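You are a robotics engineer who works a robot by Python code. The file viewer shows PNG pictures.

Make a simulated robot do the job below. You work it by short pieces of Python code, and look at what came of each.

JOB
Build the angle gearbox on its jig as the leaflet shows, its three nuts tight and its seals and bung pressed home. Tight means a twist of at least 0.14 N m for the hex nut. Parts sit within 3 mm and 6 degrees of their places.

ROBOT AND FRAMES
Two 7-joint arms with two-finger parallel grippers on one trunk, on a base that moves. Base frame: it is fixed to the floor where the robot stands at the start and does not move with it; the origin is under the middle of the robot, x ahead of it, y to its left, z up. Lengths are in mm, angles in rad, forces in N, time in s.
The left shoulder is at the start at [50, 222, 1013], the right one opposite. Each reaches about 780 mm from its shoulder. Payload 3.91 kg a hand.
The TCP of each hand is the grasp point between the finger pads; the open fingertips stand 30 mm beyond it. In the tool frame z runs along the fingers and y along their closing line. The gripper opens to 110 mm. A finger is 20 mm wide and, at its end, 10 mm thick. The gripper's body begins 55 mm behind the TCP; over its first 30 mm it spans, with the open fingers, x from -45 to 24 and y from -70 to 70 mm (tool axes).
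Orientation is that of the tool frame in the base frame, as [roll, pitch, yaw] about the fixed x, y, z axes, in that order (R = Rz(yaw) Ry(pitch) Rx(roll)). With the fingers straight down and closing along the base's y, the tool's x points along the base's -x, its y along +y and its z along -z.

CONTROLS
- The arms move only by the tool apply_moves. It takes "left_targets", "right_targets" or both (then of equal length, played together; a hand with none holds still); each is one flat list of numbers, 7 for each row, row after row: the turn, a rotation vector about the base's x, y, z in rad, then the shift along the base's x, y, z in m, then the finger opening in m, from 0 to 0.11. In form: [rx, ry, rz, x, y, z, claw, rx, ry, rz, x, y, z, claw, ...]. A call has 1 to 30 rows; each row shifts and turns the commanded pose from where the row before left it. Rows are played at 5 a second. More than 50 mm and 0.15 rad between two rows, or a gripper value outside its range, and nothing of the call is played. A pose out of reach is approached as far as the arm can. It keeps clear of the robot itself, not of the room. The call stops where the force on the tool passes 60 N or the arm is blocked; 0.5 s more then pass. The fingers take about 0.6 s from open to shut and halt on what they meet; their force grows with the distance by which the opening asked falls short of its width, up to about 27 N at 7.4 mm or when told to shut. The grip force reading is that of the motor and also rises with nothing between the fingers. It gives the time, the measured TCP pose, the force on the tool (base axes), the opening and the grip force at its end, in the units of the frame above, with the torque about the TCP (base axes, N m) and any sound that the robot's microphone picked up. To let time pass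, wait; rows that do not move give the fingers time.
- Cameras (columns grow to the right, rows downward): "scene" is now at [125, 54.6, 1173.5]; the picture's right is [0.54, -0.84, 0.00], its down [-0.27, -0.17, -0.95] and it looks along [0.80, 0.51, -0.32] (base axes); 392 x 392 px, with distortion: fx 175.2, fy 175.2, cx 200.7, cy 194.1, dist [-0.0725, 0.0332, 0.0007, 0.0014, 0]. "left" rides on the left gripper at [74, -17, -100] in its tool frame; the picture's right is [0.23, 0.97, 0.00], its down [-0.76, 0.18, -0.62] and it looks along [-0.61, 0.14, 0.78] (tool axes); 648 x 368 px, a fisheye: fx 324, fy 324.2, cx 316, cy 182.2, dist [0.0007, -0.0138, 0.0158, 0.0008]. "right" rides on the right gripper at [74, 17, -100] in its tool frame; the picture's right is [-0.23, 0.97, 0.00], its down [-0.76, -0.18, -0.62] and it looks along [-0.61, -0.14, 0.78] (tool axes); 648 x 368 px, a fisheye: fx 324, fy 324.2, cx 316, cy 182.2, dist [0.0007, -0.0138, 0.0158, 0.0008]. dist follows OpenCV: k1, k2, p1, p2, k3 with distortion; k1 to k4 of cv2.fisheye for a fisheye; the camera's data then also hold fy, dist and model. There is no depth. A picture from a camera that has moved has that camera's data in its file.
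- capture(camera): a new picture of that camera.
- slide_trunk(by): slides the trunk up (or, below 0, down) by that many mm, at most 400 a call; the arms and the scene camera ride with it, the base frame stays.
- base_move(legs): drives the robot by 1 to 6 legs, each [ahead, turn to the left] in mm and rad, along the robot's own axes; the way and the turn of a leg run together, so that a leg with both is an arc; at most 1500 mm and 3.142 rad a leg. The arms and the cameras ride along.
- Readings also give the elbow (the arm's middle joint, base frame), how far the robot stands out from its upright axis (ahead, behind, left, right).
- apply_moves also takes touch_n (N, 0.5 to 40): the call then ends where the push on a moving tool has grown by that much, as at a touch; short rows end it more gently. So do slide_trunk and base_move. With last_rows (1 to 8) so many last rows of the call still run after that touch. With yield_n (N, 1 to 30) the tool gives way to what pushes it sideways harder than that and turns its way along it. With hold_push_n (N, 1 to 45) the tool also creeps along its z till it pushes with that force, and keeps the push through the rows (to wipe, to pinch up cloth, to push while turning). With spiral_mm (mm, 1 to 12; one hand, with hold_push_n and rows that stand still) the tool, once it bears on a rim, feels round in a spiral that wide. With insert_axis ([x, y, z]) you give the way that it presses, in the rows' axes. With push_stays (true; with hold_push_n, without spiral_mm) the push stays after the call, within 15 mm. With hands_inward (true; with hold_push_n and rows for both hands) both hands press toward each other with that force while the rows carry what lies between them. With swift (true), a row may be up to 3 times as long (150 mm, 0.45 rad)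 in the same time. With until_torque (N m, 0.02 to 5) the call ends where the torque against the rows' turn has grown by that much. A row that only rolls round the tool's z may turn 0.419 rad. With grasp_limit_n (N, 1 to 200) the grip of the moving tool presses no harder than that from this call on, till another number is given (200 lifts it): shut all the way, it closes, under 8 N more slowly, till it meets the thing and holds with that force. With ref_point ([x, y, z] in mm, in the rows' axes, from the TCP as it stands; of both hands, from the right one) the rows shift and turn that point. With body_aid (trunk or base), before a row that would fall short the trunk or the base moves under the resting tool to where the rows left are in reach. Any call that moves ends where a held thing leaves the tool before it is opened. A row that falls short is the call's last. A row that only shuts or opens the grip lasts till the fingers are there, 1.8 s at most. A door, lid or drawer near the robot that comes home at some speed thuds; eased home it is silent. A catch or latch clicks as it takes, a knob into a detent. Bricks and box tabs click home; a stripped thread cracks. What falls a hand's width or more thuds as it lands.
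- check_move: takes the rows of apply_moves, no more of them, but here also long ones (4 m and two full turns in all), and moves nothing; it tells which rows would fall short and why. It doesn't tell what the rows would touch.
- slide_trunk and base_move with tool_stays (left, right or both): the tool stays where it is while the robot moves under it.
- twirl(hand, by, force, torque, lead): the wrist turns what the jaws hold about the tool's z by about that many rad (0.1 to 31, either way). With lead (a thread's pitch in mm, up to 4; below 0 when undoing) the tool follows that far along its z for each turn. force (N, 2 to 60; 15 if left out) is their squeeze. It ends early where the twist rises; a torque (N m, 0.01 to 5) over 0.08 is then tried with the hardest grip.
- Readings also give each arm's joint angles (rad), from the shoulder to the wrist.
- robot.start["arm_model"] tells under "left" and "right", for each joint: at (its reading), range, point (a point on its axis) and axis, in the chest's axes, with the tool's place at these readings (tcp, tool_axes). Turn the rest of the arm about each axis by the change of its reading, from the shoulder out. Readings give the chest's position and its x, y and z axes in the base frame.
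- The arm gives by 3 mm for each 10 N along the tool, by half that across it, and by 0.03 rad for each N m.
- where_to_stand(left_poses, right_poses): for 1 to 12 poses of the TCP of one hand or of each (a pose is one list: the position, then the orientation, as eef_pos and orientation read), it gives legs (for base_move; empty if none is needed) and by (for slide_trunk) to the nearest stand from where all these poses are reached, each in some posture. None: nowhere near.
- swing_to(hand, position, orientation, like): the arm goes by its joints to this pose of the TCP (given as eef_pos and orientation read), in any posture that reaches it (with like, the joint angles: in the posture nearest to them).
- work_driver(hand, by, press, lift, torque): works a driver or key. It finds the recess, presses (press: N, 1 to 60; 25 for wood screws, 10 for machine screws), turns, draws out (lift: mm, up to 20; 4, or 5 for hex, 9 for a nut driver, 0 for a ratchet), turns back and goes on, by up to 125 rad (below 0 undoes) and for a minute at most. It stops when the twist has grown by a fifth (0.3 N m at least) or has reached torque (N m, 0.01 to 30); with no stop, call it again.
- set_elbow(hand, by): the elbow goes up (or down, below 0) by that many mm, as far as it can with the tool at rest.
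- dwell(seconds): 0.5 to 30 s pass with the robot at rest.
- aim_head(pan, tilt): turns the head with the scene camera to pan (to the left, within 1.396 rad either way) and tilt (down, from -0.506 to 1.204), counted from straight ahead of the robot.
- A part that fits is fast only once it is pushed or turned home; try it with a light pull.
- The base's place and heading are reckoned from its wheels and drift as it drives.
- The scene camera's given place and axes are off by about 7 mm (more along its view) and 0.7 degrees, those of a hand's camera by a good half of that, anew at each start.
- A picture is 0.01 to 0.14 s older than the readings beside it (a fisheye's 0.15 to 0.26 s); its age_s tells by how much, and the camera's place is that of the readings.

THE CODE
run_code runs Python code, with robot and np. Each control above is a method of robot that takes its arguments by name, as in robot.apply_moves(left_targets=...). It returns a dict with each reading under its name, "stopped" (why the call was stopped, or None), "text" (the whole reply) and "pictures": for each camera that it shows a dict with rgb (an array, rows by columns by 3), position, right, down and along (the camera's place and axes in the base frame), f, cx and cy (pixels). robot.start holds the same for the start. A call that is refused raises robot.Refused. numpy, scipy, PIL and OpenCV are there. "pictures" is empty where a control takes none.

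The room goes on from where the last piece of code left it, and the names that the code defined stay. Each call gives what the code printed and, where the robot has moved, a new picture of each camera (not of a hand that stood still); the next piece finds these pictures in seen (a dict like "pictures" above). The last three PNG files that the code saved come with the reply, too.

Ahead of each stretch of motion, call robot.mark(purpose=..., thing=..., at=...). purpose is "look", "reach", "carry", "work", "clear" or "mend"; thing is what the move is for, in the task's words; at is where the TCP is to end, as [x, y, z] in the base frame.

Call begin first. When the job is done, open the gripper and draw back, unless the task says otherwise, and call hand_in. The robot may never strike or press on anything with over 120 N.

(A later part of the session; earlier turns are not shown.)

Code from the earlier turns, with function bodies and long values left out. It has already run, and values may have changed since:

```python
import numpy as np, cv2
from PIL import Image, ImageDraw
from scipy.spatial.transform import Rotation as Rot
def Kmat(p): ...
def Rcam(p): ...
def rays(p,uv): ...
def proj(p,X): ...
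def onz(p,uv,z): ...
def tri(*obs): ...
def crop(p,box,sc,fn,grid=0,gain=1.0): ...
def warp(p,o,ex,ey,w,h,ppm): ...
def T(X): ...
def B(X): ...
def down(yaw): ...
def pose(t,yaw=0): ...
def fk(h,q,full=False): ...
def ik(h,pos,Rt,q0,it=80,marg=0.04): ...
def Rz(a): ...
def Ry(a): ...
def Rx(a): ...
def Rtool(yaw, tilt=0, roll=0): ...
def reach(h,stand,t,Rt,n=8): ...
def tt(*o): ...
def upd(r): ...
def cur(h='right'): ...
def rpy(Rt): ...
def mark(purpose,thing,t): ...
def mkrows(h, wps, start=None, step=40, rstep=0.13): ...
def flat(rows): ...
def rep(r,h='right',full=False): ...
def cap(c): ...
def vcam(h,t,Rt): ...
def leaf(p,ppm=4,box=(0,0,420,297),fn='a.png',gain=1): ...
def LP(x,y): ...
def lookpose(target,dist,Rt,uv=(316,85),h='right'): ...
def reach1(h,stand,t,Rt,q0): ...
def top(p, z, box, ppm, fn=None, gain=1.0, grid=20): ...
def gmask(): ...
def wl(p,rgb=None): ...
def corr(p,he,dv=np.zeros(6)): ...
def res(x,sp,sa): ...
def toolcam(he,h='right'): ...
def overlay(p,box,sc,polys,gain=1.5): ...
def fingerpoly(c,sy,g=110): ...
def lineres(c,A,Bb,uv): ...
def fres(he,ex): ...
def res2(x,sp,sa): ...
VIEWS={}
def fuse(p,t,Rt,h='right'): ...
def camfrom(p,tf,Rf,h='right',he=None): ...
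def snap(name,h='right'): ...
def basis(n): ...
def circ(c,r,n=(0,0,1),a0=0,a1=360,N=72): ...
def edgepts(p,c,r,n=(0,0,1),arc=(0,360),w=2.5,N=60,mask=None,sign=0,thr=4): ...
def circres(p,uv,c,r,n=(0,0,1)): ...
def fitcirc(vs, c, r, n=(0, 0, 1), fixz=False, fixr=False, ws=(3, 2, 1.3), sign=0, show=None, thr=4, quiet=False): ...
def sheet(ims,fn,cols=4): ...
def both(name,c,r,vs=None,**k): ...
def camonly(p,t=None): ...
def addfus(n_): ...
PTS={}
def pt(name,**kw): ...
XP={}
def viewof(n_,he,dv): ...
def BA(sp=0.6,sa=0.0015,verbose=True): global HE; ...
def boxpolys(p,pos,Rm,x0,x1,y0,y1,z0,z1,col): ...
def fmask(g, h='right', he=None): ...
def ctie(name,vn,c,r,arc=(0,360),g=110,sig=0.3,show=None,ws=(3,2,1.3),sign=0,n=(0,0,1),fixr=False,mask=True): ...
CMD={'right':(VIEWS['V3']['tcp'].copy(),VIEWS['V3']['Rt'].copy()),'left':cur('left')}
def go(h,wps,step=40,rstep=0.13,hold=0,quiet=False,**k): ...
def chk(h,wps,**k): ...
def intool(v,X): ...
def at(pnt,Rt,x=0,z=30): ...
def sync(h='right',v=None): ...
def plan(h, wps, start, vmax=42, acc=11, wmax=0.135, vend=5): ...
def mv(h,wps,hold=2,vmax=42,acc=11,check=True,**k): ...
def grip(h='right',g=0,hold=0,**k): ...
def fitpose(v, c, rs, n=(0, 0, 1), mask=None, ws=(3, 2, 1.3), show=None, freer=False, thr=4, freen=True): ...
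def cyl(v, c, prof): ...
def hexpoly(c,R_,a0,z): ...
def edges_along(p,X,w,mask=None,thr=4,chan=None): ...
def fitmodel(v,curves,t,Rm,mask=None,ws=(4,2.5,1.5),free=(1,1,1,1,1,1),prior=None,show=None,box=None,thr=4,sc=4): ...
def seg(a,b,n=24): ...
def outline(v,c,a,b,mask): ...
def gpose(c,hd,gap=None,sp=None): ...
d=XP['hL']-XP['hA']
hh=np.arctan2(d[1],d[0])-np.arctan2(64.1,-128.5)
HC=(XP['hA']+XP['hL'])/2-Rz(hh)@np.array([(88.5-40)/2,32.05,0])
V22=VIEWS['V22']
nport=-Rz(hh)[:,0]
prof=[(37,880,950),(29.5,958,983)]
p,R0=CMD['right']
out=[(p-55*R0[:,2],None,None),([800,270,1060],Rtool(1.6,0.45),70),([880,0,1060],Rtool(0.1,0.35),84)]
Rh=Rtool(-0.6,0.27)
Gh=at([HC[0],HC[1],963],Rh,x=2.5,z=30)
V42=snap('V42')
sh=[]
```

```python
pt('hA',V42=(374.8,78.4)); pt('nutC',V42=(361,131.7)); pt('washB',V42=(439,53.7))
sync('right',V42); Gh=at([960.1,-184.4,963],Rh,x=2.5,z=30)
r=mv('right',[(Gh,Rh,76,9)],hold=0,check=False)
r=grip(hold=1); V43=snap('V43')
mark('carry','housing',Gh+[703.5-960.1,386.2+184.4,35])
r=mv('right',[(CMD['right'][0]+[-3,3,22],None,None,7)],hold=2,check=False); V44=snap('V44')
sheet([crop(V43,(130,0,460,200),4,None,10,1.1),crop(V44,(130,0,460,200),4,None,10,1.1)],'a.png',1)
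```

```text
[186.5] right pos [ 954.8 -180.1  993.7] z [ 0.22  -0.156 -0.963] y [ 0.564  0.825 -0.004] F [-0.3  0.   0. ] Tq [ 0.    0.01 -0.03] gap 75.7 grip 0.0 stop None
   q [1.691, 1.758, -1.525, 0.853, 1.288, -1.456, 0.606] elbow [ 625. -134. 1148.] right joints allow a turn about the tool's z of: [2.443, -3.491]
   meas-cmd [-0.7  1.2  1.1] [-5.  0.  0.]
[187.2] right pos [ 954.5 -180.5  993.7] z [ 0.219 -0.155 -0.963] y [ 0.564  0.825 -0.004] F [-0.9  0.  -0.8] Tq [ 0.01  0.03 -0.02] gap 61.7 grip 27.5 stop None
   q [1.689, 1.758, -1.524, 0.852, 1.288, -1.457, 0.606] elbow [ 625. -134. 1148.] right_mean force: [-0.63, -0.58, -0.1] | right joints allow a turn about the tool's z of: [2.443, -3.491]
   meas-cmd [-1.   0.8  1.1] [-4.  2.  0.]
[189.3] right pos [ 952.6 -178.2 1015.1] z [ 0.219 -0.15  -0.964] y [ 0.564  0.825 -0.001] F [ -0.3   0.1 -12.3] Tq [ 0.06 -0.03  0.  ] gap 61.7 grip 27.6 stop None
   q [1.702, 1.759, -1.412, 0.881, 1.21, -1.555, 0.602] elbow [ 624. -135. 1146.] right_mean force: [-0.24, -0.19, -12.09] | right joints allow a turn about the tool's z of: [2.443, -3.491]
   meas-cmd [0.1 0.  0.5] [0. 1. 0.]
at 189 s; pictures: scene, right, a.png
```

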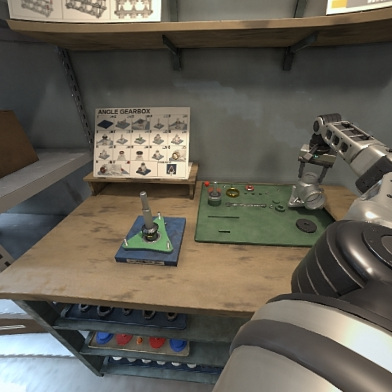

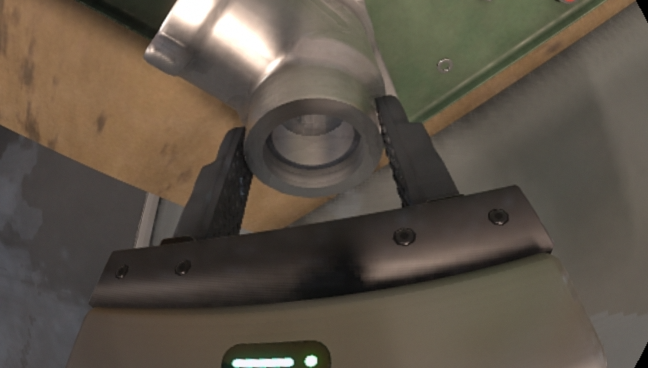

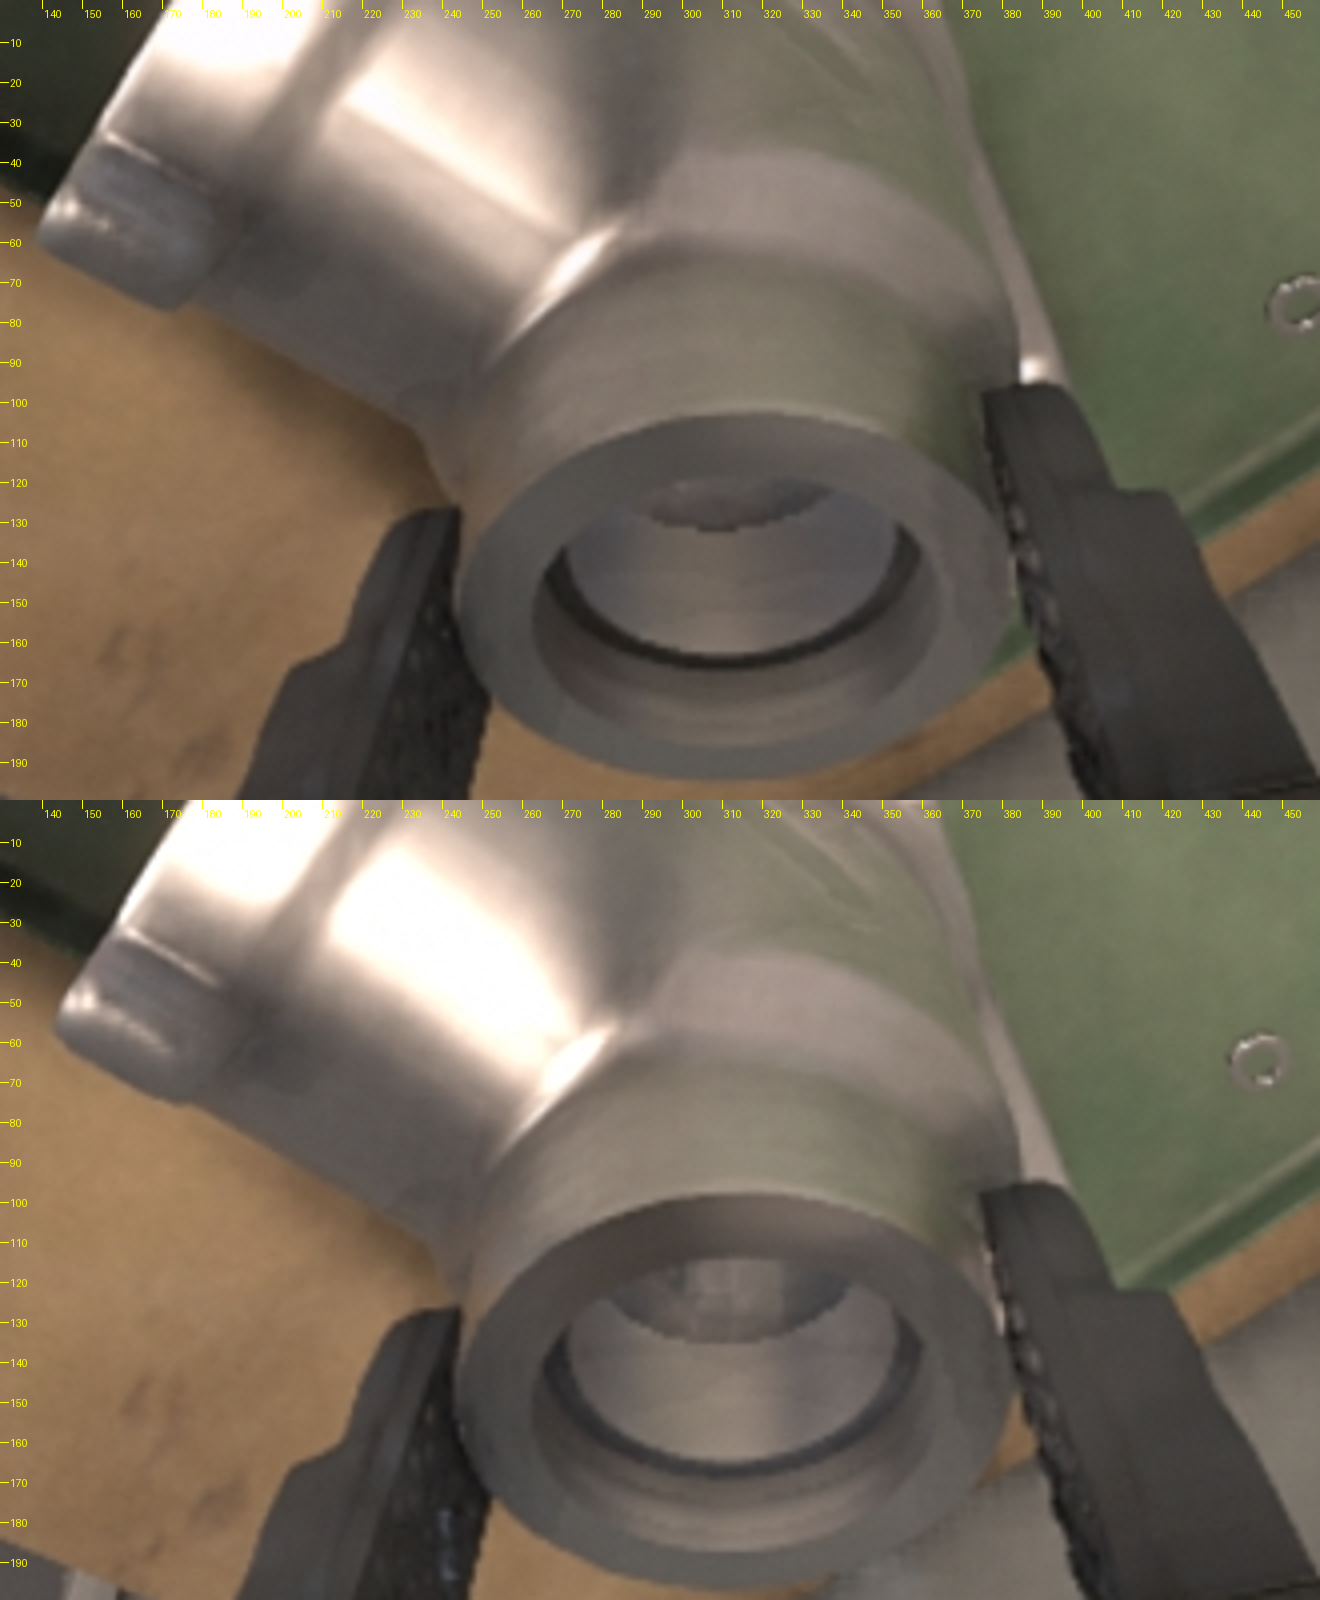

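```python
sh=[]
rs=[(30.6,0,(0,360),0),(22.6,0,(0,360),0)]
c43,n43=fitpose(V43,[960.1,-184.4,983.5],rs,mask=fmask(61.7),show=sh,thr=3)
c44,n44=fitpose(V44,c43+[-3.5,3,22],rs,n=n43+[-.06,.04,0],mask=fmask(61.7),show=sh,thr=3,ws=(4,2.5,1.5))
print(intool(V43,c43),intool(V44,c44),V43['Rt'].T@n43,V44['Rt'].T@n44)
r=upd(robot.dwell(seconds=1.0)); print(r['text'].split('right_eef')[1][:420]); V45=snap('V45')
c45,n45=fitpose(V45,c44,rs,n=n44,mask=fmask(61.7),show=sh,thr=3,ws=(2.5,1.5)); print(intool(V45,c45),V45['Rt'].T@n45)
sheet(sh,'a.png')
```

```text
pose [ 960.61 -185.43  982.35] [-0.003 -0.     1.   ] [58, 66] res 0.19
  pose [ 957.4  -182.55 1004.21] [-0.064  0.042  0.997] [55, 66] res 0.18
[-4.045 -0.372 12.177] [-3.616 -0.41  12.686] [-0.266 -0.006 -0.964] [-0.192 -0.003 -0.981]
_pos: [952.3, 180.2, 1015.0]
right_orientation: [-3.141, 0.269, 2.914]
right_wrist_force: [0.5, 0.0, -12.3]
right_mean force: [0.03, 0.19, -12.07]
right_wrist_torque: [0.06, -0.03, 0.01]
right_finger_gap: 61.7
right_grip_force: 26.3
right_joint angles: [1.702, 1.759, -1.412, 0.881, 1.21, -1.555, 0.602]
right_elbow: [630.3, 101.5, 1146.1]
trunk travel left (down, up): [-389.0, 93.0]
robot x, y, heading: [130.4, 232.8,
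  pose [ 957.5  -182.53 1004.11] [-0.063  0.04   0.997] [55, 65] res 0.18
[-3.591 -0.379 12.674] [-0.194 -0.004 -0.981]
at 190 s; pictures: scene, a.png
```

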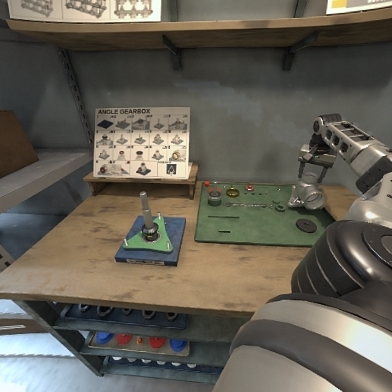

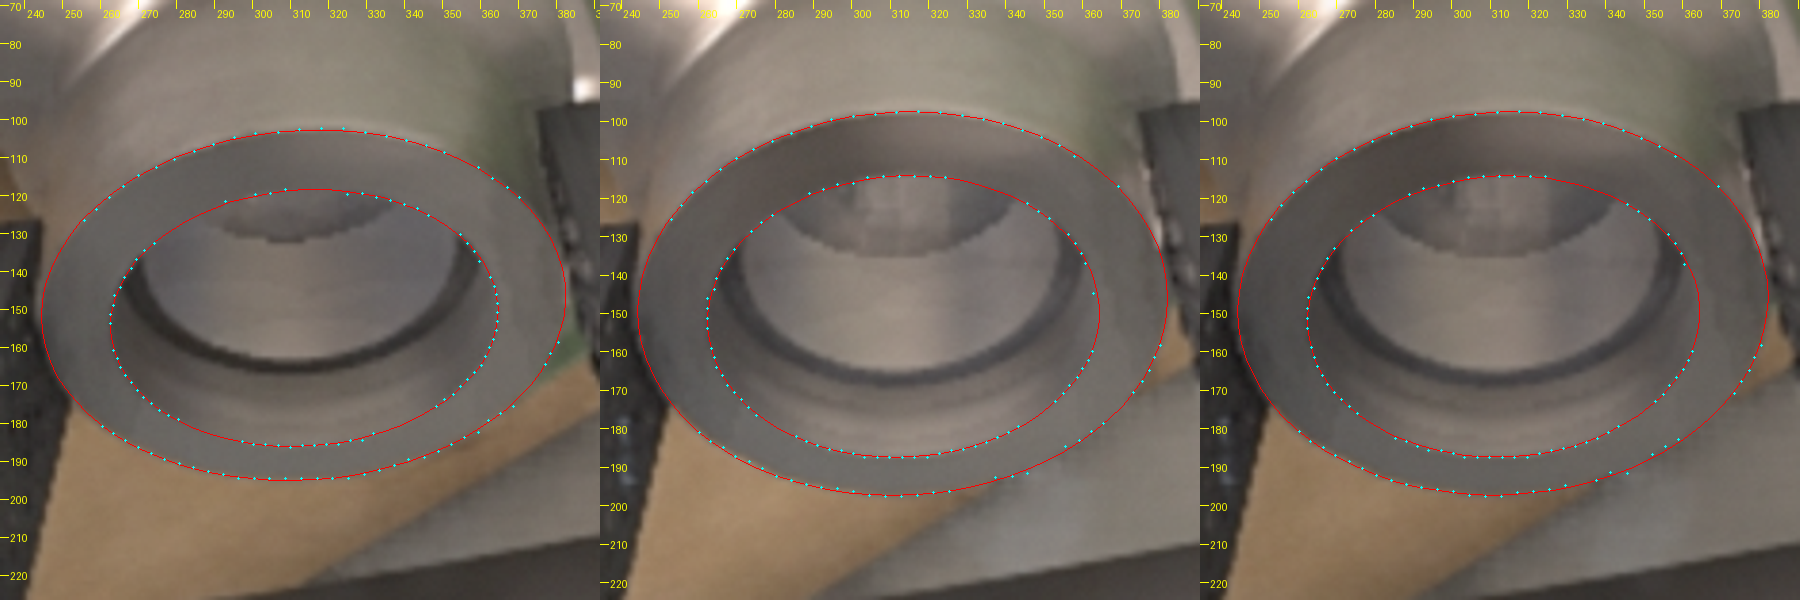

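```python
sync('right',V45)
ht=intool(V45,c45); hn=V45['Rt'].T@n45
Rlev=Rot.align_vectors([[0,0,1]],[n45])[0].as_matrix()@V45['Rt']; Rlev=Rz(-0.012)@Rlev
def hpose(c,sp=None): return (np.array(c,float)-Rlev@ht,Rlev,None)+((sp,) if sp else ())
wps=[(CMD['right'][0]+[-30,40,45],None,None),hpose([810,140,1180]),hpose([725,340,1194]),hpose([703.5,386.2,1190],15)]
r=mv('right',wps,hold=3,vmax=34,acc=6); V46=snap('V46'); sh=[]
c46,n46=fitpose(V46,V46['tcp']+V46['Rt']@ht,rs,n=V46['Rt']@hn,mask=fmask(61.7),show=sh,thr=3,ws=(5,3,1.5)); print(intool(V46,c46),V46['Rt'].T@n46,hn)
sheet(sh,'a.png')
```

```text
[196.9] right pos [ 698.7  388.8 1201.6] z [ 0.157 -0.116 -0.981] y [ 0.571  0.821 -0.005] F [  1.3  -1.4 -12.2] Tq [0.08 0.02 0.02] gap 61.9 grip 26.7 stop None
   q [-0.754, 2.553, 1.068, 1.337, 2.039, -1.845, 2.117] elbow [ 644.  127. 1326.] right_mean force: [-0.15, -0.04, -12.19] | right joints allow a turn about the tool's z of: [0.873, -5.061]
   meas-cmd [-0.1 -1.2 -0.1] [-2. -0.  4.]
  pose [ 701.17  386.11 1189.14] [-0.098  0.063  0.993] [59, 78] res 0.21
[-2.217 -0.342 12.921] [-0.079 -0.008 -0.997] [-0.194 -0.004 -0.981]
at 197 s; pictures: scene, right, a.png
```

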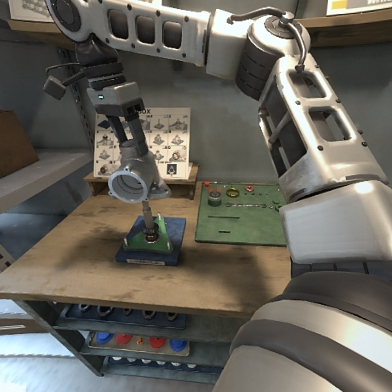

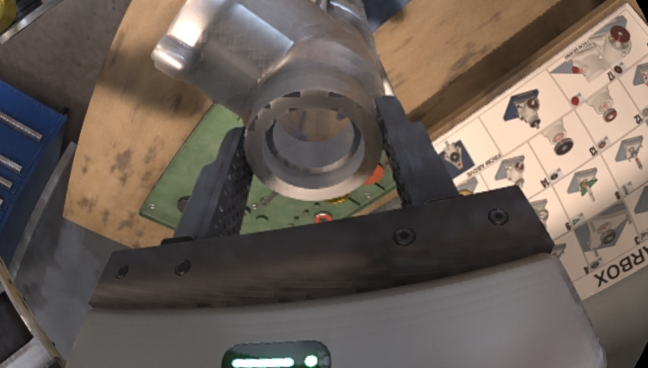

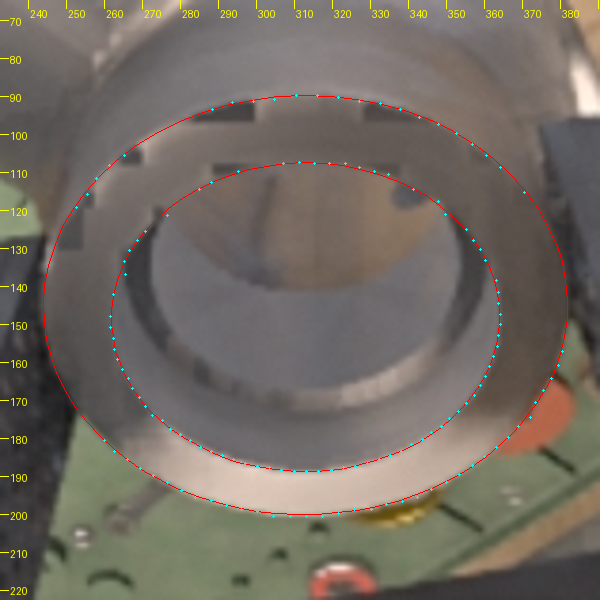

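```python
sync('right',V46); Rc=CMD['right'][1]
ht=intool(V46,c46); 
# flange corners in the world now
Rhs=Rot.align_vectors([n46],[[0,0,1]])[0].as_matrix()@Rz(-0.025)
foot=c46+np.array([[100,0,-120.5],[-46,73,-120.5],[-46,-73,-120.5],[-52,64,-120.5]])@Rhs.T; print(foot-V46['tcp'])
low=(foot-V46['tcp'])[:,2].min()
SD=np.array([808,-12,863-low+14]); print(SD)
wps=[([760,250,1200],None,None),([800,60,1090],None,None),(SD+[0,5,20],None,None),(SD,None,None,10)]
Rn=Rtool(np.pi/2,0.12)
print(chk('right',wps+[(SD+[0,0,30],Rn,None),(SD-[0,0,20],Rn,None),([720,330,1200],Rn,None),([703,383,1200],Rn,None),([703,383,1028],Rn,None)]))
```

```text
[[ 114.944  -12.818 -121.933]
 [ -28.248   63.204 -140.954]
 [ -32.336  -82.468 -132.06 ]
 [ -34.469   54.355 -141.004]]
[ 808.     -12.    1018.004]
True
at 197 s; pictures: scene
```

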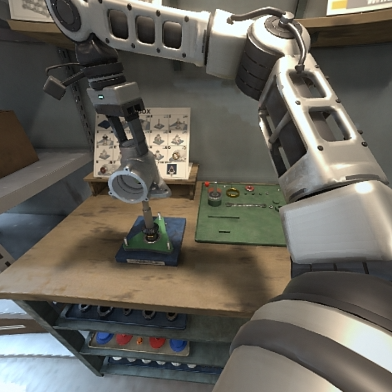

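```python
SD=np.array([796,-10,1016.]); p=CMD['right'][0]
mark('mend','housing',SD+[10,-7,-22])
r=mv('right',[(p+[4,-6,12],None,None),([755,250,1208],None,None),([792,60,1085],None,None),(SD+[0,4,20],None,None),(SD,None,None,10)],hold=1,vmax=34,acc=6)
V47=snap('V47'); c47,n47=fitpose(V47,V47['tcp']+V47['Rt']@ht,rs,n=n46,mask=fmask(61.7),thr=3,ws=(4,2.5,1.5))
r=go('right',[(SD+[0,0,-20],None,None,3)],touch_n=3)
```

```text
[201.9] right pos [ 796.8   -9.6 1015.7] z [ 0.158 -0.118 -0.98 ] y [ 0.577  0.817 -0.005] F [ -1.3   0.9 -12.8] Tq [0.11 0.03 0.02] gap 61.9 grip 27.3 stop None
   q [0.82, 2.194, -1.023, 1.95, 1.723, -1.306, 1.414] elbow [ 550. -166. 1263.] right joints allow a turn about the tool's z of: [1.571, -4.363]
   meas-cmd [ 0.8  0.4 -0.3] [-3. -2. -8.]
  pose [ 800.27  -12.69 1003.17] [-0.104  0.075  0.992] [64, 82] res 0.19
[203.5] right pos [ 796.5   -8.8 1004.8] z [ 0.158 -0.118 -0.98 ] y [ 0.577  0.817 -0.005] F [  0.    0.3 -11.8] Tq [ 0.12 -0.02  0.01] gap 61.9 grip 26.5 stop stopped in row 6 (right hand): the force on the tool changed by as much as was asked; the commanded pose now lies on the row's line, as far along as the tool got
   q [0.815, 2.183, -1.051, 1.955, 1.703, -1.274, 1.428] elbow [ 552. -167. 1263.] right joints allow a turn about the tool's z of: [1.571, -4.363] | stopped in row 6 (right hand): the force on the tool changed by as much as was asked; the commanded pose now lies on the row's line, as far along as the tool got
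   meas-cmd [0. 0. 0.] [0. 0. 0.]
at 204 s; pictures: scene, right
```

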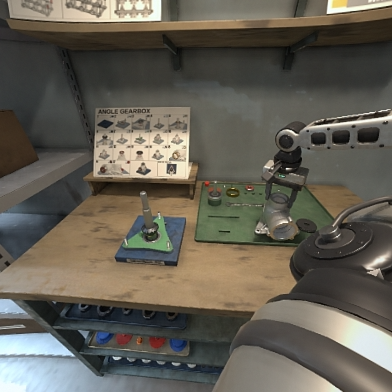

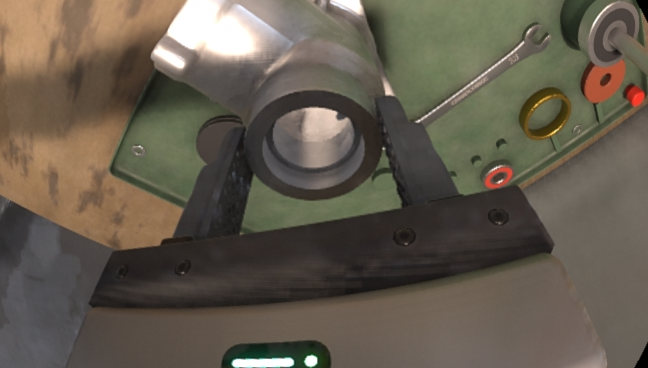

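```python
p=CMD['right'][0]
r=go('right',[(p+[11.5,-8.3,-9.5],None,None,4)],touch_n=16)
r=grip(g=84,hold=1); V48=snap('V48'); addfus('V48')
c48,n48=fitpose(V48,[811.5,-21,983.3],rs,mask=fmask(84),thr=3,ws=(6,3,1.5))
sync('right',V48)
Rn=Rtool(np.pi/2-0.02,0.12); Gn=at([c48[0],c48[1],962.5],Rn,x=1,z=30)
wps=[(CMD['right'][0]+[0,0,30],None,None),(Gn+[0,0,34],Rn,84)]
mark('reach','housing',Gn)
r=mv('right',wps,hold=2); V49=snap('V49'); addfus('V49'); sh=[]
c49,_=fitcirc([(V49,(0,360),fmask(84))],[c48[0],c48[1],983.3],30.5,fixz=True,show=sh)
crop(V49,(100,0,560,250),3.5,'b.png',10,1.1)
```

```text
[204.9] right pos [807.8 -16.9 996.4] z [ 0.157 -0.115 -0.981] y [ 0.579  0.815 -0.003] F [ 0.6  0.7 -9.2] Tq [ 0.24  0.08 -0.07] gap 61.9 grip 26.6 stop None
   q [0.815, 2.164, -1.086, 1.904, 1.698, -1.246, 1.389] elbow [ 555. -165. 1257.] right joints allow a turn about the tool's z of: [1.571, -4.363]
   meas-cmd [-0.2  0.2  1.1] [ 4.  1. -3.]
[206.2] right pos [807.3 -17.1 995.2] z [ 0.159 -0.111 -0.981] y [ 0.572  0.82  -0.001] F [-0.8 -0.1  0.7] Tq [ 0.01 -0.    0.  ] gap 84.4 grip 0.0 stop None
   q [0.815, 2.162, -1.091, 1.901, 1.696, -1.241, 1.379] elbow [ 558. -165. 1258.] right_mean force: [0.08, 0.31, -1.07] | right joints allow a turn about the tool's z of: [1.571, -4.363]
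   meas-cmd [-0.7 -0.  -0.1] [6. 0. 6.]
  pose [812.64 -20.44 982.04] [-0.001  0.001  1.   ] [75, 87] res 0.20
[210.7] right pos [ 812.7  -21.8 1026. ] z [ 0.005  0.125 -0.992] y [-1.     0.024 -0.003] F [-0.5 -0.9  0.3] Tq [-0.03 -0.01 -0.02] gap 84.4 grip 0.0 stop None
   q [1.096, 2.094, -1.164, 1.676, 1.906, -1.468, -1.014] elbow [ 558. -177. 1221.] right_mean force: [0.05, -0.49, 0.09] | right joints allow a turn about the tool's z of: [4.538, -1.92]
   meas-cmd [ 0.1  1.3 -0.4] [ 5. -3. -4.]
  circle [812.1  -19.48 983.3 ] dia 60.86 n [44] med res 0.11
at 211 s; pictures: scene, right, b.png
```

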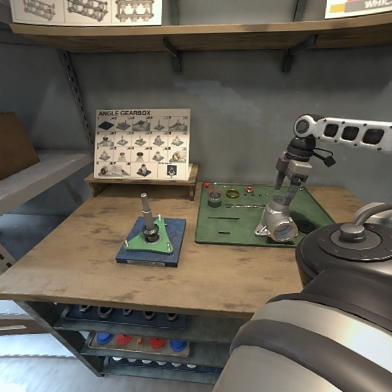

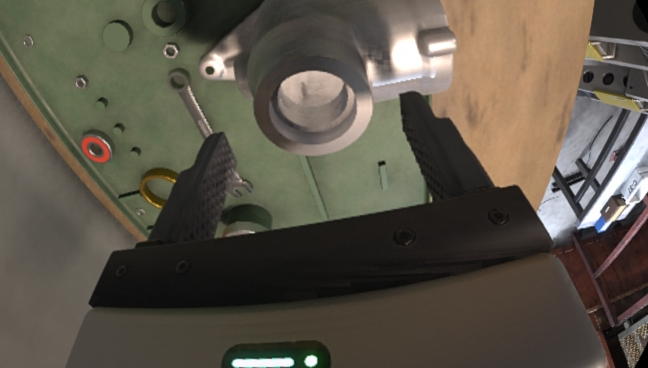

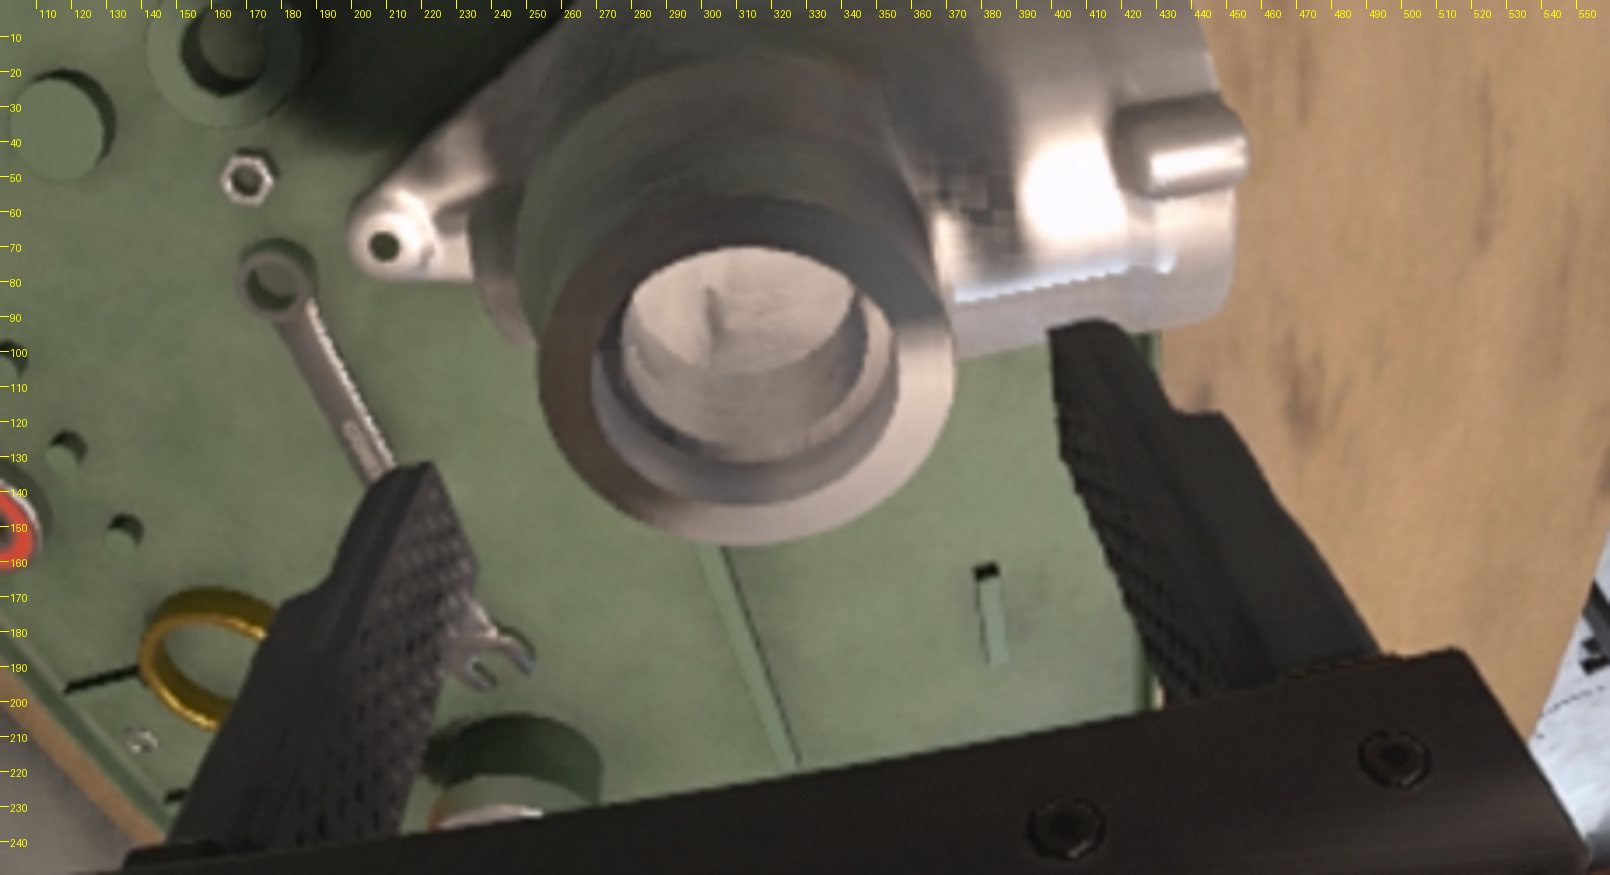

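```python
pt('nutA',V49=(170.3,51)); pt('nutB',V49=(81,81.3)); pt('washB',V49=(28.5,41)); pt('washA',V49=(140,211.7))
ha=T(onz(V49,(209.3,69.8),877.5)); hd=np.arctan2(*(ha-c49)[[1,0]]); print(ha,np.linalg.norm((ha-c49)[:2]),hd)
sync('right',V49); Rn=Rtool(np.pi/2+hd,0.12); Gn=at([c49[0],c49[1],962.3],Rn,x=1,z=30)
r=mv('right',[(Gn,Rn,76,9)],hold=0,check=False)
r=grip(hold=1); V50=snap('V50')
mark('carry','housing',[703.5,383,1028])
r=mv('right',[(CMD['right'][0]+[-2,3,25],None,None,7)],hold=2,check=False); V51=snap('V51'); sh=[]
c50,n50=fitpose(V50,c49,rs,mask=fmask(61.7),thr=3,show=sh)
c51,n51=fitpose(V51,c49+[-2,3,25],rs,mask=fmask(61.7),thr=3,show=sh,ws=(4,2.5,1.5))
print(intool(V50,c50),intool(V51,c51),V50['Rt'].T@n50,V51['Rt'].T@n51)
sheet([crop(V50,(160,0,490,200),4,None,10,1.1),crop(V51,(160,0,490,200),4,None,10,1.1)],'a.png',1)
```

```text
[900.394 -18.232 877.5  ] 88.30259133801336 0.01407845771738197
[212.2] right pos [812.8 -22.9 991. ] z [-0.003  0.118 -0.993] y [-1.    -0.017  0.001] F [0.5 0.4 0.4] Tq [ 0.01 -0.04  0.  ] gap 75.7 grip 0.1 stop None
   q [1.096, 2.08, -1.267, 1.689, 1.885, -1.372, -1.058] elbow [ 559. -178. 1217.] right joints allow a turn about the tool's z of: [4.538, -1.92]
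   meas-cmd [ 0.6 -0.8 -1.2] [-2.  1.  3.]
[212.9] right pos [812.2 -22.9 991.2] z [-0.005  0.118 -0.993] y [-1.    -0.017  0.003] F [-2.6 -0.6 -0.6] Tq [ 0.   -0.08  0.01] gap 62.1 grip 26.9 stop None
   q [1.096, 2.08, -1.267, 1.689, 1.887, -1.374, -1.058] elbow [ 559. -178. 1217.] right_mean force: [-1.98, -1.12, 0.35] | right joints allow a turn about the tool's z of: [4.538, -1.92]
   meas-cmd [ 0.1 -0.8 -1. ] [-2.  3.  3.]
[214.8] right pos [ 811.6  -19.9 1018.3] z [-0.002  0.117 -0.993] y [-1.    -0.016  0.   ] F [ -0.1  -0.2 -12.3] Tq [-0.05 -0.11 -0.01] gap 62.1 grip 27.4 stop None
   q [1.091, 2.093, -1.182, 1.693, 1.897, -1.449, -1.038] elbow [ 556. -177. 1222.] right_mean force: [-0.19, -0.29, -12.23] | right joints allow a turn about the tool's z of: [4.538, -1.92]
   meas-cmd [ 1.4 -0.9  1.1] [-3.  0.  2.]
  pose [813.04 -19.5  982.1 ] [-0.001 -0.001  1.   ] [55, 78] res 0.19
  pose [ 811.48  -16.74 1008.75] [-0.004  0.     1.   ] [57, 80] res 0.17
[-1.874 -0.251  9.306] [-1.898 -0.275  9.302] [-0.116  0.004 -0.993] [-0.117  0.004 -0.993]
at 215 s; pictures: scene, right, a.png
```

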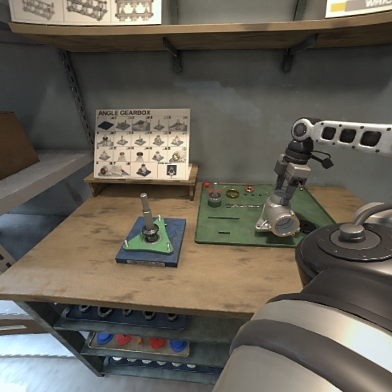

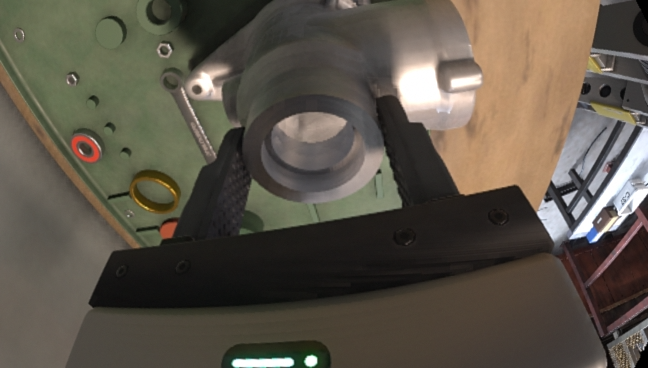

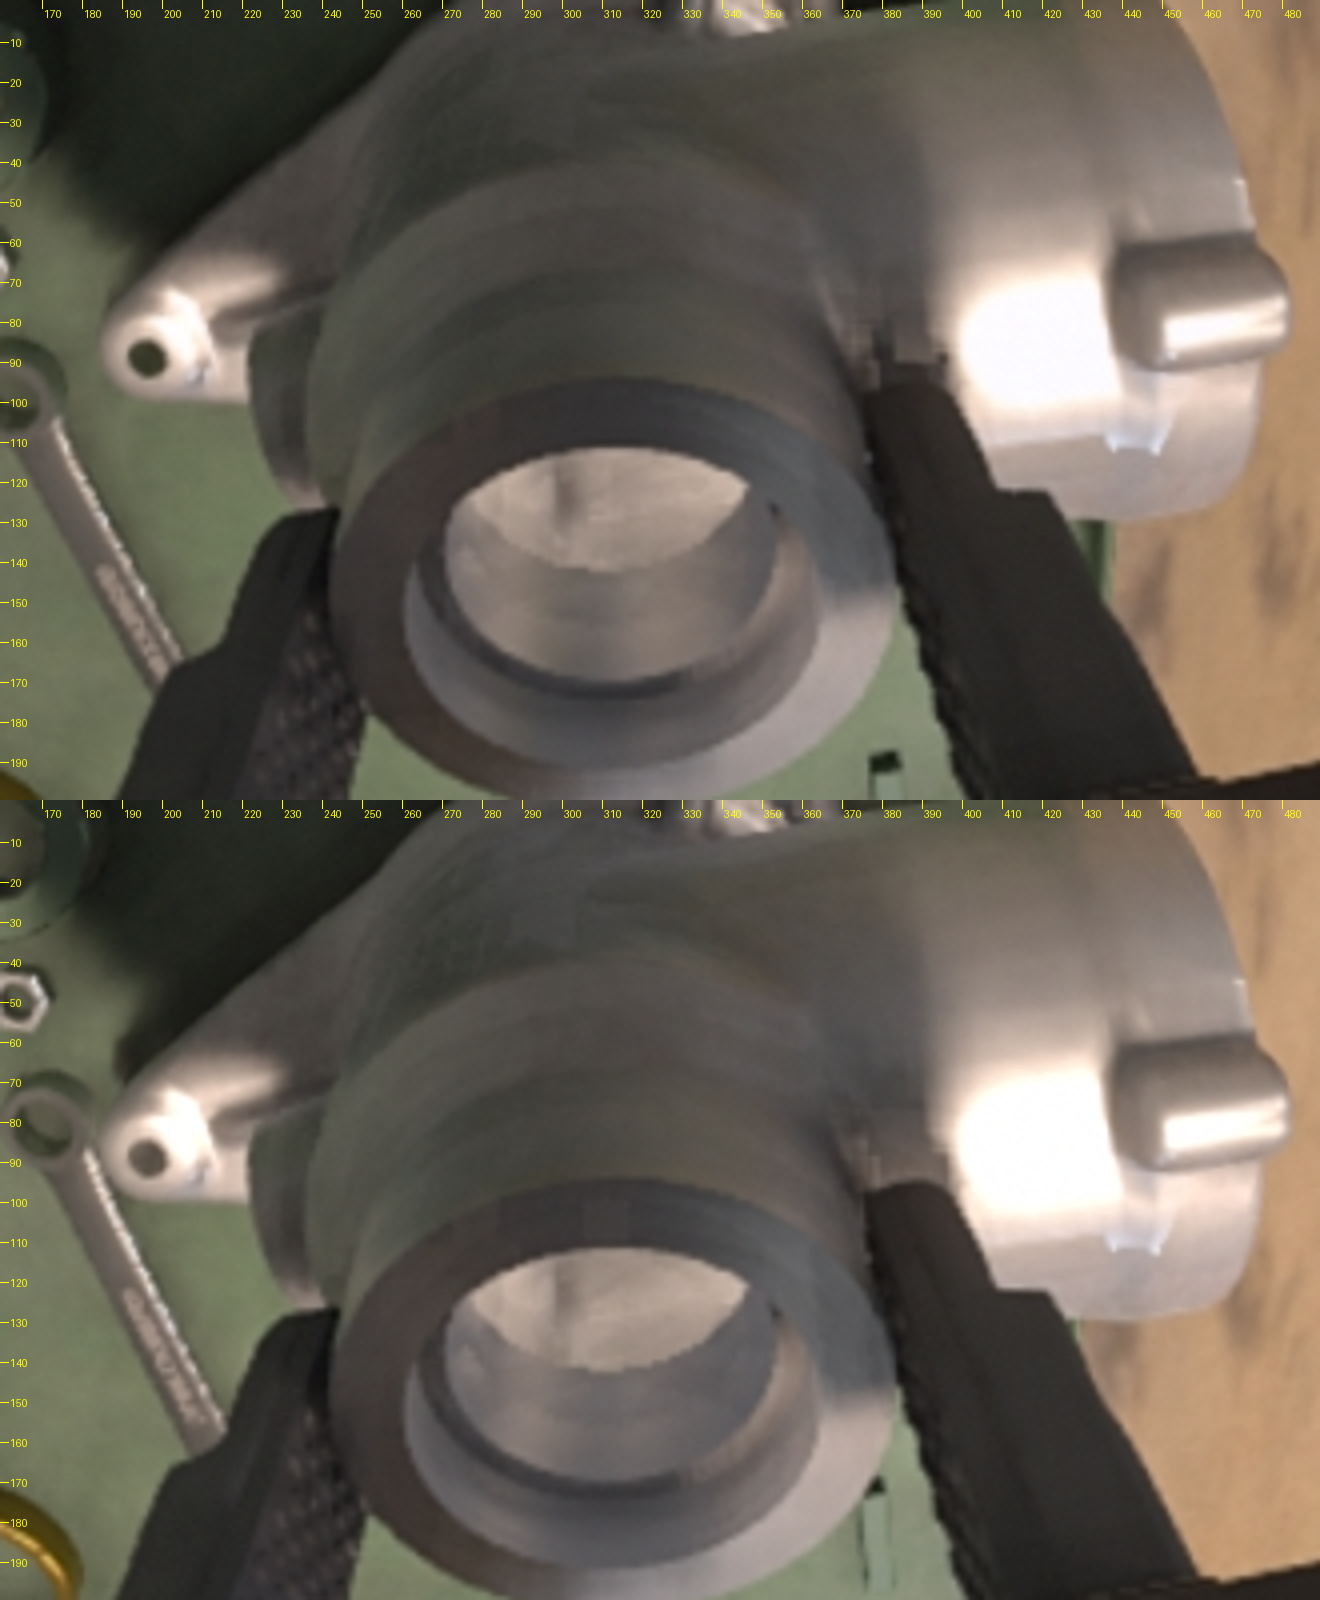

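```python
import inspect
v=snap('V52'); 
Image.fromarray(v['rgb']).resize((1296,736),Image.LANCZOS).save('a.png')
s=cap('scene'); Image.fromarray(s['rgb']).resize((980,980),Image.LANCZOS).save('b.png')
print(v['tcp'],v['Rt'].round(3)); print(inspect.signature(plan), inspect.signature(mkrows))
print({k:np.round(x,1) for k,x in XP.items()})
print(c51,n51,intool(VIEWS['V51'],c51))
```

```text
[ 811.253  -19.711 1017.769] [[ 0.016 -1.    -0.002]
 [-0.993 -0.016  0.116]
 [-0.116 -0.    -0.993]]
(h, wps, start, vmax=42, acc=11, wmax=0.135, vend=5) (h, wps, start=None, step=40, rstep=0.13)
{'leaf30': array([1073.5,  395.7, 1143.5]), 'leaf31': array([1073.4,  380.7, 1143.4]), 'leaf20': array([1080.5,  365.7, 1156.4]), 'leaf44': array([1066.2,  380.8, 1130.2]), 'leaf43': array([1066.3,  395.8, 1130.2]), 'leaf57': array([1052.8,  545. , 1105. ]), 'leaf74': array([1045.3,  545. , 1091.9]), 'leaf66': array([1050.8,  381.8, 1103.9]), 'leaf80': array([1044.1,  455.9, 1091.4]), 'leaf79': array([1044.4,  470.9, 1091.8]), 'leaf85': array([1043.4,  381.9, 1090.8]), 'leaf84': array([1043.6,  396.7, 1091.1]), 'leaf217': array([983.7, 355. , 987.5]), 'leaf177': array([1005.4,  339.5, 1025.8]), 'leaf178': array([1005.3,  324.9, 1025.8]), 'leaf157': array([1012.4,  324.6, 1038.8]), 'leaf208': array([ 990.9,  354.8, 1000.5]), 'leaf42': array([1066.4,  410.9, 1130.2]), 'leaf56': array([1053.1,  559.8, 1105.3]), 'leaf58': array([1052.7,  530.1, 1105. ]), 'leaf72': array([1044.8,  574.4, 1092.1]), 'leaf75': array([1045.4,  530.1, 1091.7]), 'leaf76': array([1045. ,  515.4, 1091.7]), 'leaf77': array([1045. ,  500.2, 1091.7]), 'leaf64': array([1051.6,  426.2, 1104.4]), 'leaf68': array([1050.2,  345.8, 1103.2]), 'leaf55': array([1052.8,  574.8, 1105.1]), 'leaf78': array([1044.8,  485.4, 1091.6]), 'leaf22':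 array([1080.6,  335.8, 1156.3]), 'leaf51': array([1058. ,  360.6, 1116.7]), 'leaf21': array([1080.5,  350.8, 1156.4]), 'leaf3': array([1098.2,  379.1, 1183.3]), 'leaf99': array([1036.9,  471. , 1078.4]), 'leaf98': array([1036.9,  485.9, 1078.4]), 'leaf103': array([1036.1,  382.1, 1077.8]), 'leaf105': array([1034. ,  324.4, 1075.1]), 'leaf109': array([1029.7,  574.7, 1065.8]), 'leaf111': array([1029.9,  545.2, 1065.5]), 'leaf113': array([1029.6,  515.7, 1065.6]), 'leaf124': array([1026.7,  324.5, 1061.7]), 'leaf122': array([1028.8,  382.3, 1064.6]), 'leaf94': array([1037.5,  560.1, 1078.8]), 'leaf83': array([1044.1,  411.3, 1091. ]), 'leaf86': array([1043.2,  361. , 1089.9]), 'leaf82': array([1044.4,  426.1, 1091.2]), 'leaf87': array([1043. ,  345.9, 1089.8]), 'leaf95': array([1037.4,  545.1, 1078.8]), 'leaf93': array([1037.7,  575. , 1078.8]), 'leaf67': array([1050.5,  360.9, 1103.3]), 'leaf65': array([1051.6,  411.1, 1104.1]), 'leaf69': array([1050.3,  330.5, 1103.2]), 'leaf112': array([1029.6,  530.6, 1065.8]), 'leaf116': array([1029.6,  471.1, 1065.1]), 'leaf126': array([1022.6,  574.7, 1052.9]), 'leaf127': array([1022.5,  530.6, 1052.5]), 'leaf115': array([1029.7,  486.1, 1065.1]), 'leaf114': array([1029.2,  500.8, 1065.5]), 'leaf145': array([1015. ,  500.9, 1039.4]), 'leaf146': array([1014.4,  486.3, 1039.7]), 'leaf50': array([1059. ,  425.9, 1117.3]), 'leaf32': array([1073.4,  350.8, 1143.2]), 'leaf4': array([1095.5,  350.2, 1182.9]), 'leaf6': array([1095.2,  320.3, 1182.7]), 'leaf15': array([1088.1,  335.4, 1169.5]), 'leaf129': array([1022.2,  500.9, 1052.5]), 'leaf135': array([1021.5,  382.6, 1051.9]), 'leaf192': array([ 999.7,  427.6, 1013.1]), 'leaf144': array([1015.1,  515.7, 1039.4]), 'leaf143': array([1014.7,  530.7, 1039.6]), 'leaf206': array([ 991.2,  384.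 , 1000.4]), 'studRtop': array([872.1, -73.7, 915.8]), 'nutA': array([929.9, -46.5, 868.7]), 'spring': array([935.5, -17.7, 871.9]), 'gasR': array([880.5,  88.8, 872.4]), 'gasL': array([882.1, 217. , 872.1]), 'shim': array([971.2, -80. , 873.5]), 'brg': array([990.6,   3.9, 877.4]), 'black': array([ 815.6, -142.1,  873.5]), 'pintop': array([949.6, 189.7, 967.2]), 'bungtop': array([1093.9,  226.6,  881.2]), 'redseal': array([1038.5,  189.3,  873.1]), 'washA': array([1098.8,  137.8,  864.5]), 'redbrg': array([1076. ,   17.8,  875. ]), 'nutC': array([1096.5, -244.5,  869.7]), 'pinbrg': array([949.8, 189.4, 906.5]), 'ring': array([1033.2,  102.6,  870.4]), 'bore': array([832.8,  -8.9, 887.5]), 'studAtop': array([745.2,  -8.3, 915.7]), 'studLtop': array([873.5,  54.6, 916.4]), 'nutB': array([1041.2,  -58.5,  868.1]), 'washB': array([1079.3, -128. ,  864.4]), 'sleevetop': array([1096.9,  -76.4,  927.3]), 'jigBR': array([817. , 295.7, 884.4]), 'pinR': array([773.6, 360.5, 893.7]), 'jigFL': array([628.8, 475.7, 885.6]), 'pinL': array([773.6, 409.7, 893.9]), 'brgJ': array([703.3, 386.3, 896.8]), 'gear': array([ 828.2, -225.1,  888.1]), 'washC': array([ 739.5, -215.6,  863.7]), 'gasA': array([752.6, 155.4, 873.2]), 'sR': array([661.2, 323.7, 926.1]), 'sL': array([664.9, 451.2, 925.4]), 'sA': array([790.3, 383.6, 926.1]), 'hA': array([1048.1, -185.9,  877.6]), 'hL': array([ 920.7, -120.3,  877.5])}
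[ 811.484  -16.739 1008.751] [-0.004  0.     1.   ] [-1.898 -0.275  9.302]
at 215 s; pictures: a.png, b.png
```

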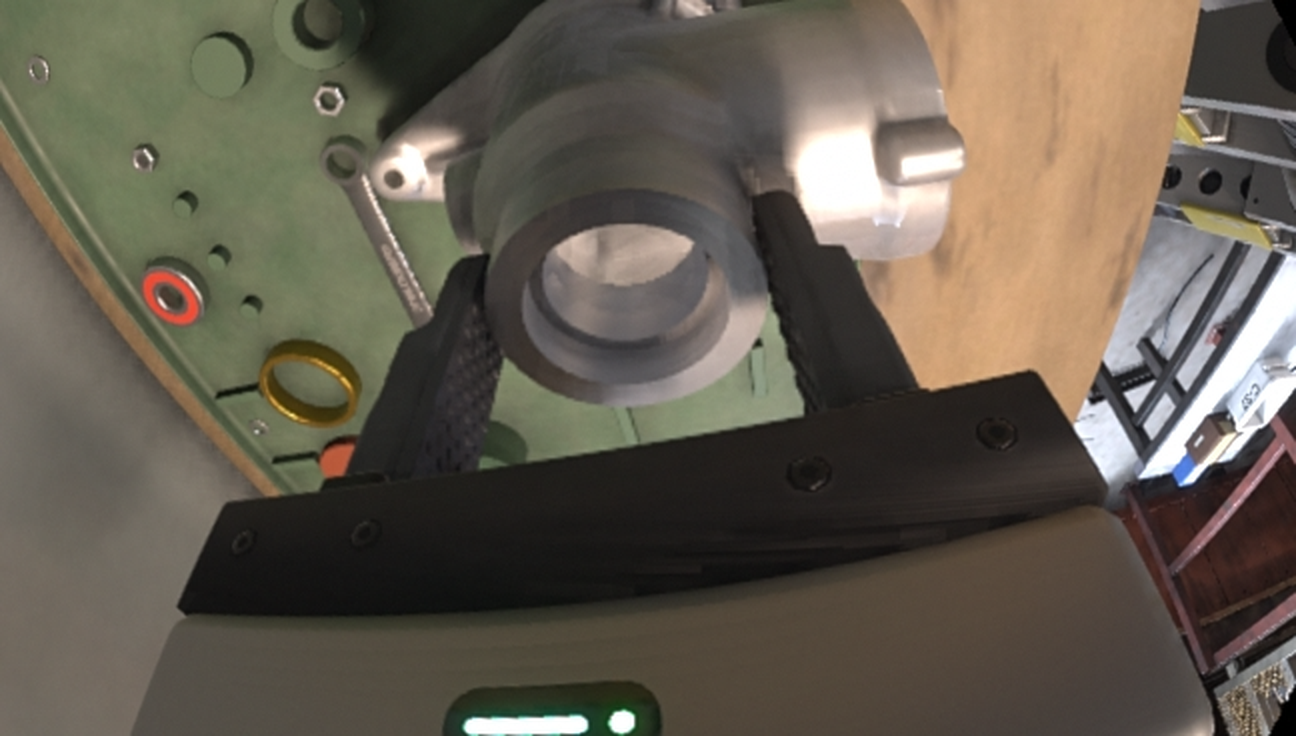

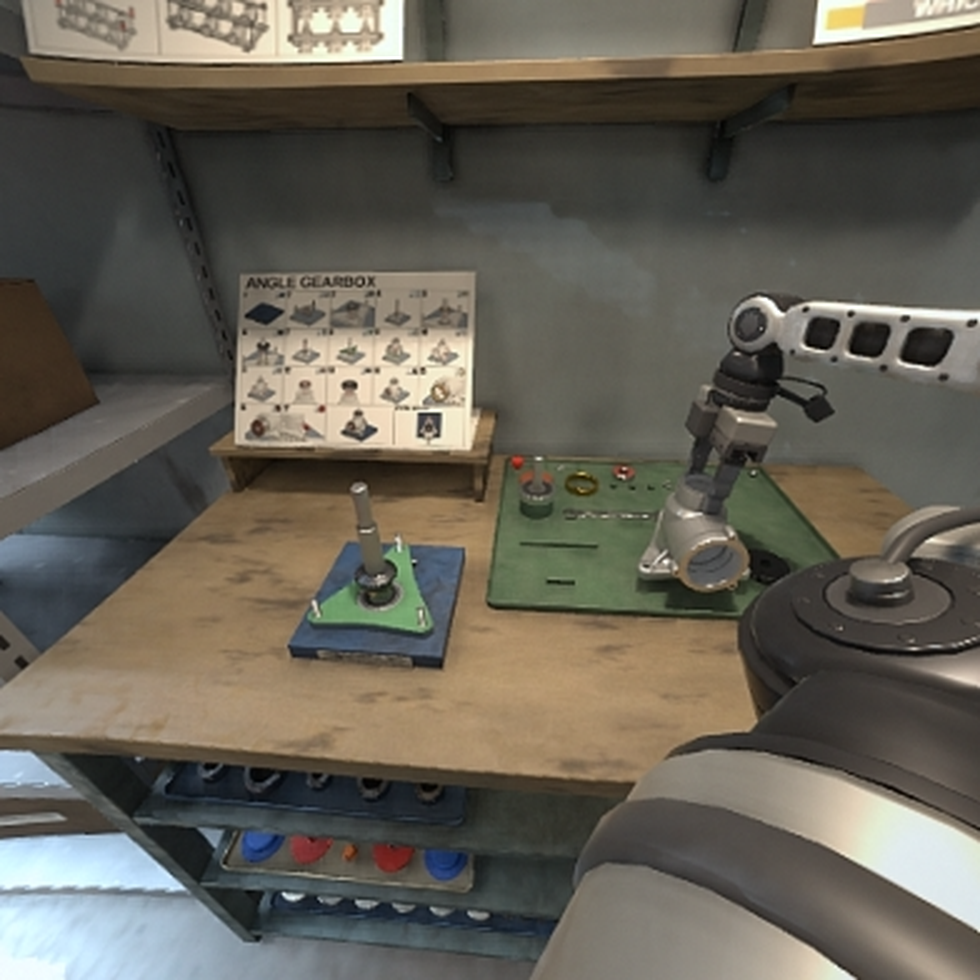

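```python
AX=np.array([703.5,386.2,0])
hin=intool(VIEWS['V51'],c51)
Rh=Rz(-0.039)@CMD['right'][1]
tg=lambda z: AX+[0,0,z]-Rh@hin
# measured - commanded offset here
print(v['tcp']-CMD['right'][0])
w=[((806,-10,1075),None,0),((755,190,1196),Rh,0),(tg(1194)+[5,-45,0],Rh,0),(tg(1190),Rh,0)]
print(chk('right',w+[(tg(1015),Rh,0)]))
mark('carry','housing',tg(1018))
r=mv('right',w,hold=1,vmax=36,acc=8)
v=snap('V53'); sh=[]
rs=[(30.6,0,(0,360),0),(22.6,0,(0,360),0)]
c53,n53=fitpose(v,v['tcp']+v['Rt']@hin,rs,show=sh); print(intool(v,c53))
im=overlay(v,(100,0,500,260),3,cyl(v,AX,[(8.5,1004,1056)]),1.2); im.save('a.png')
```

```text
[ 1.116 -0.637  0.565]
True
[219.8] right pos [ 704.2  381.6 1200.8] z [-0.001  0.115 -0.993] y [-1.     0.025  0.004] F [  0.3  -0.2 -12.4] Tq [-0.04 -0.15 -0.01] gap 62.1 grip 26.7 stop None
   q [-0.607, 2.44, 0.866, 1.421, 2.255, -1.585, -0.124] elbow [ 647.   80. 1340.] right joints allow a turn about the tool's z of: [3.142, -2.967]
   meas-cmd [ 1.  -1.6  1.8] [-5.  4.  0.]
  pose [ 704.46  385.52 1191.19] [0.    0.002 1.   ] [80, 80] res 0.18
[-1.816 -0.27   9.384]
at 220 s; pictures: scene, right, a.png
```

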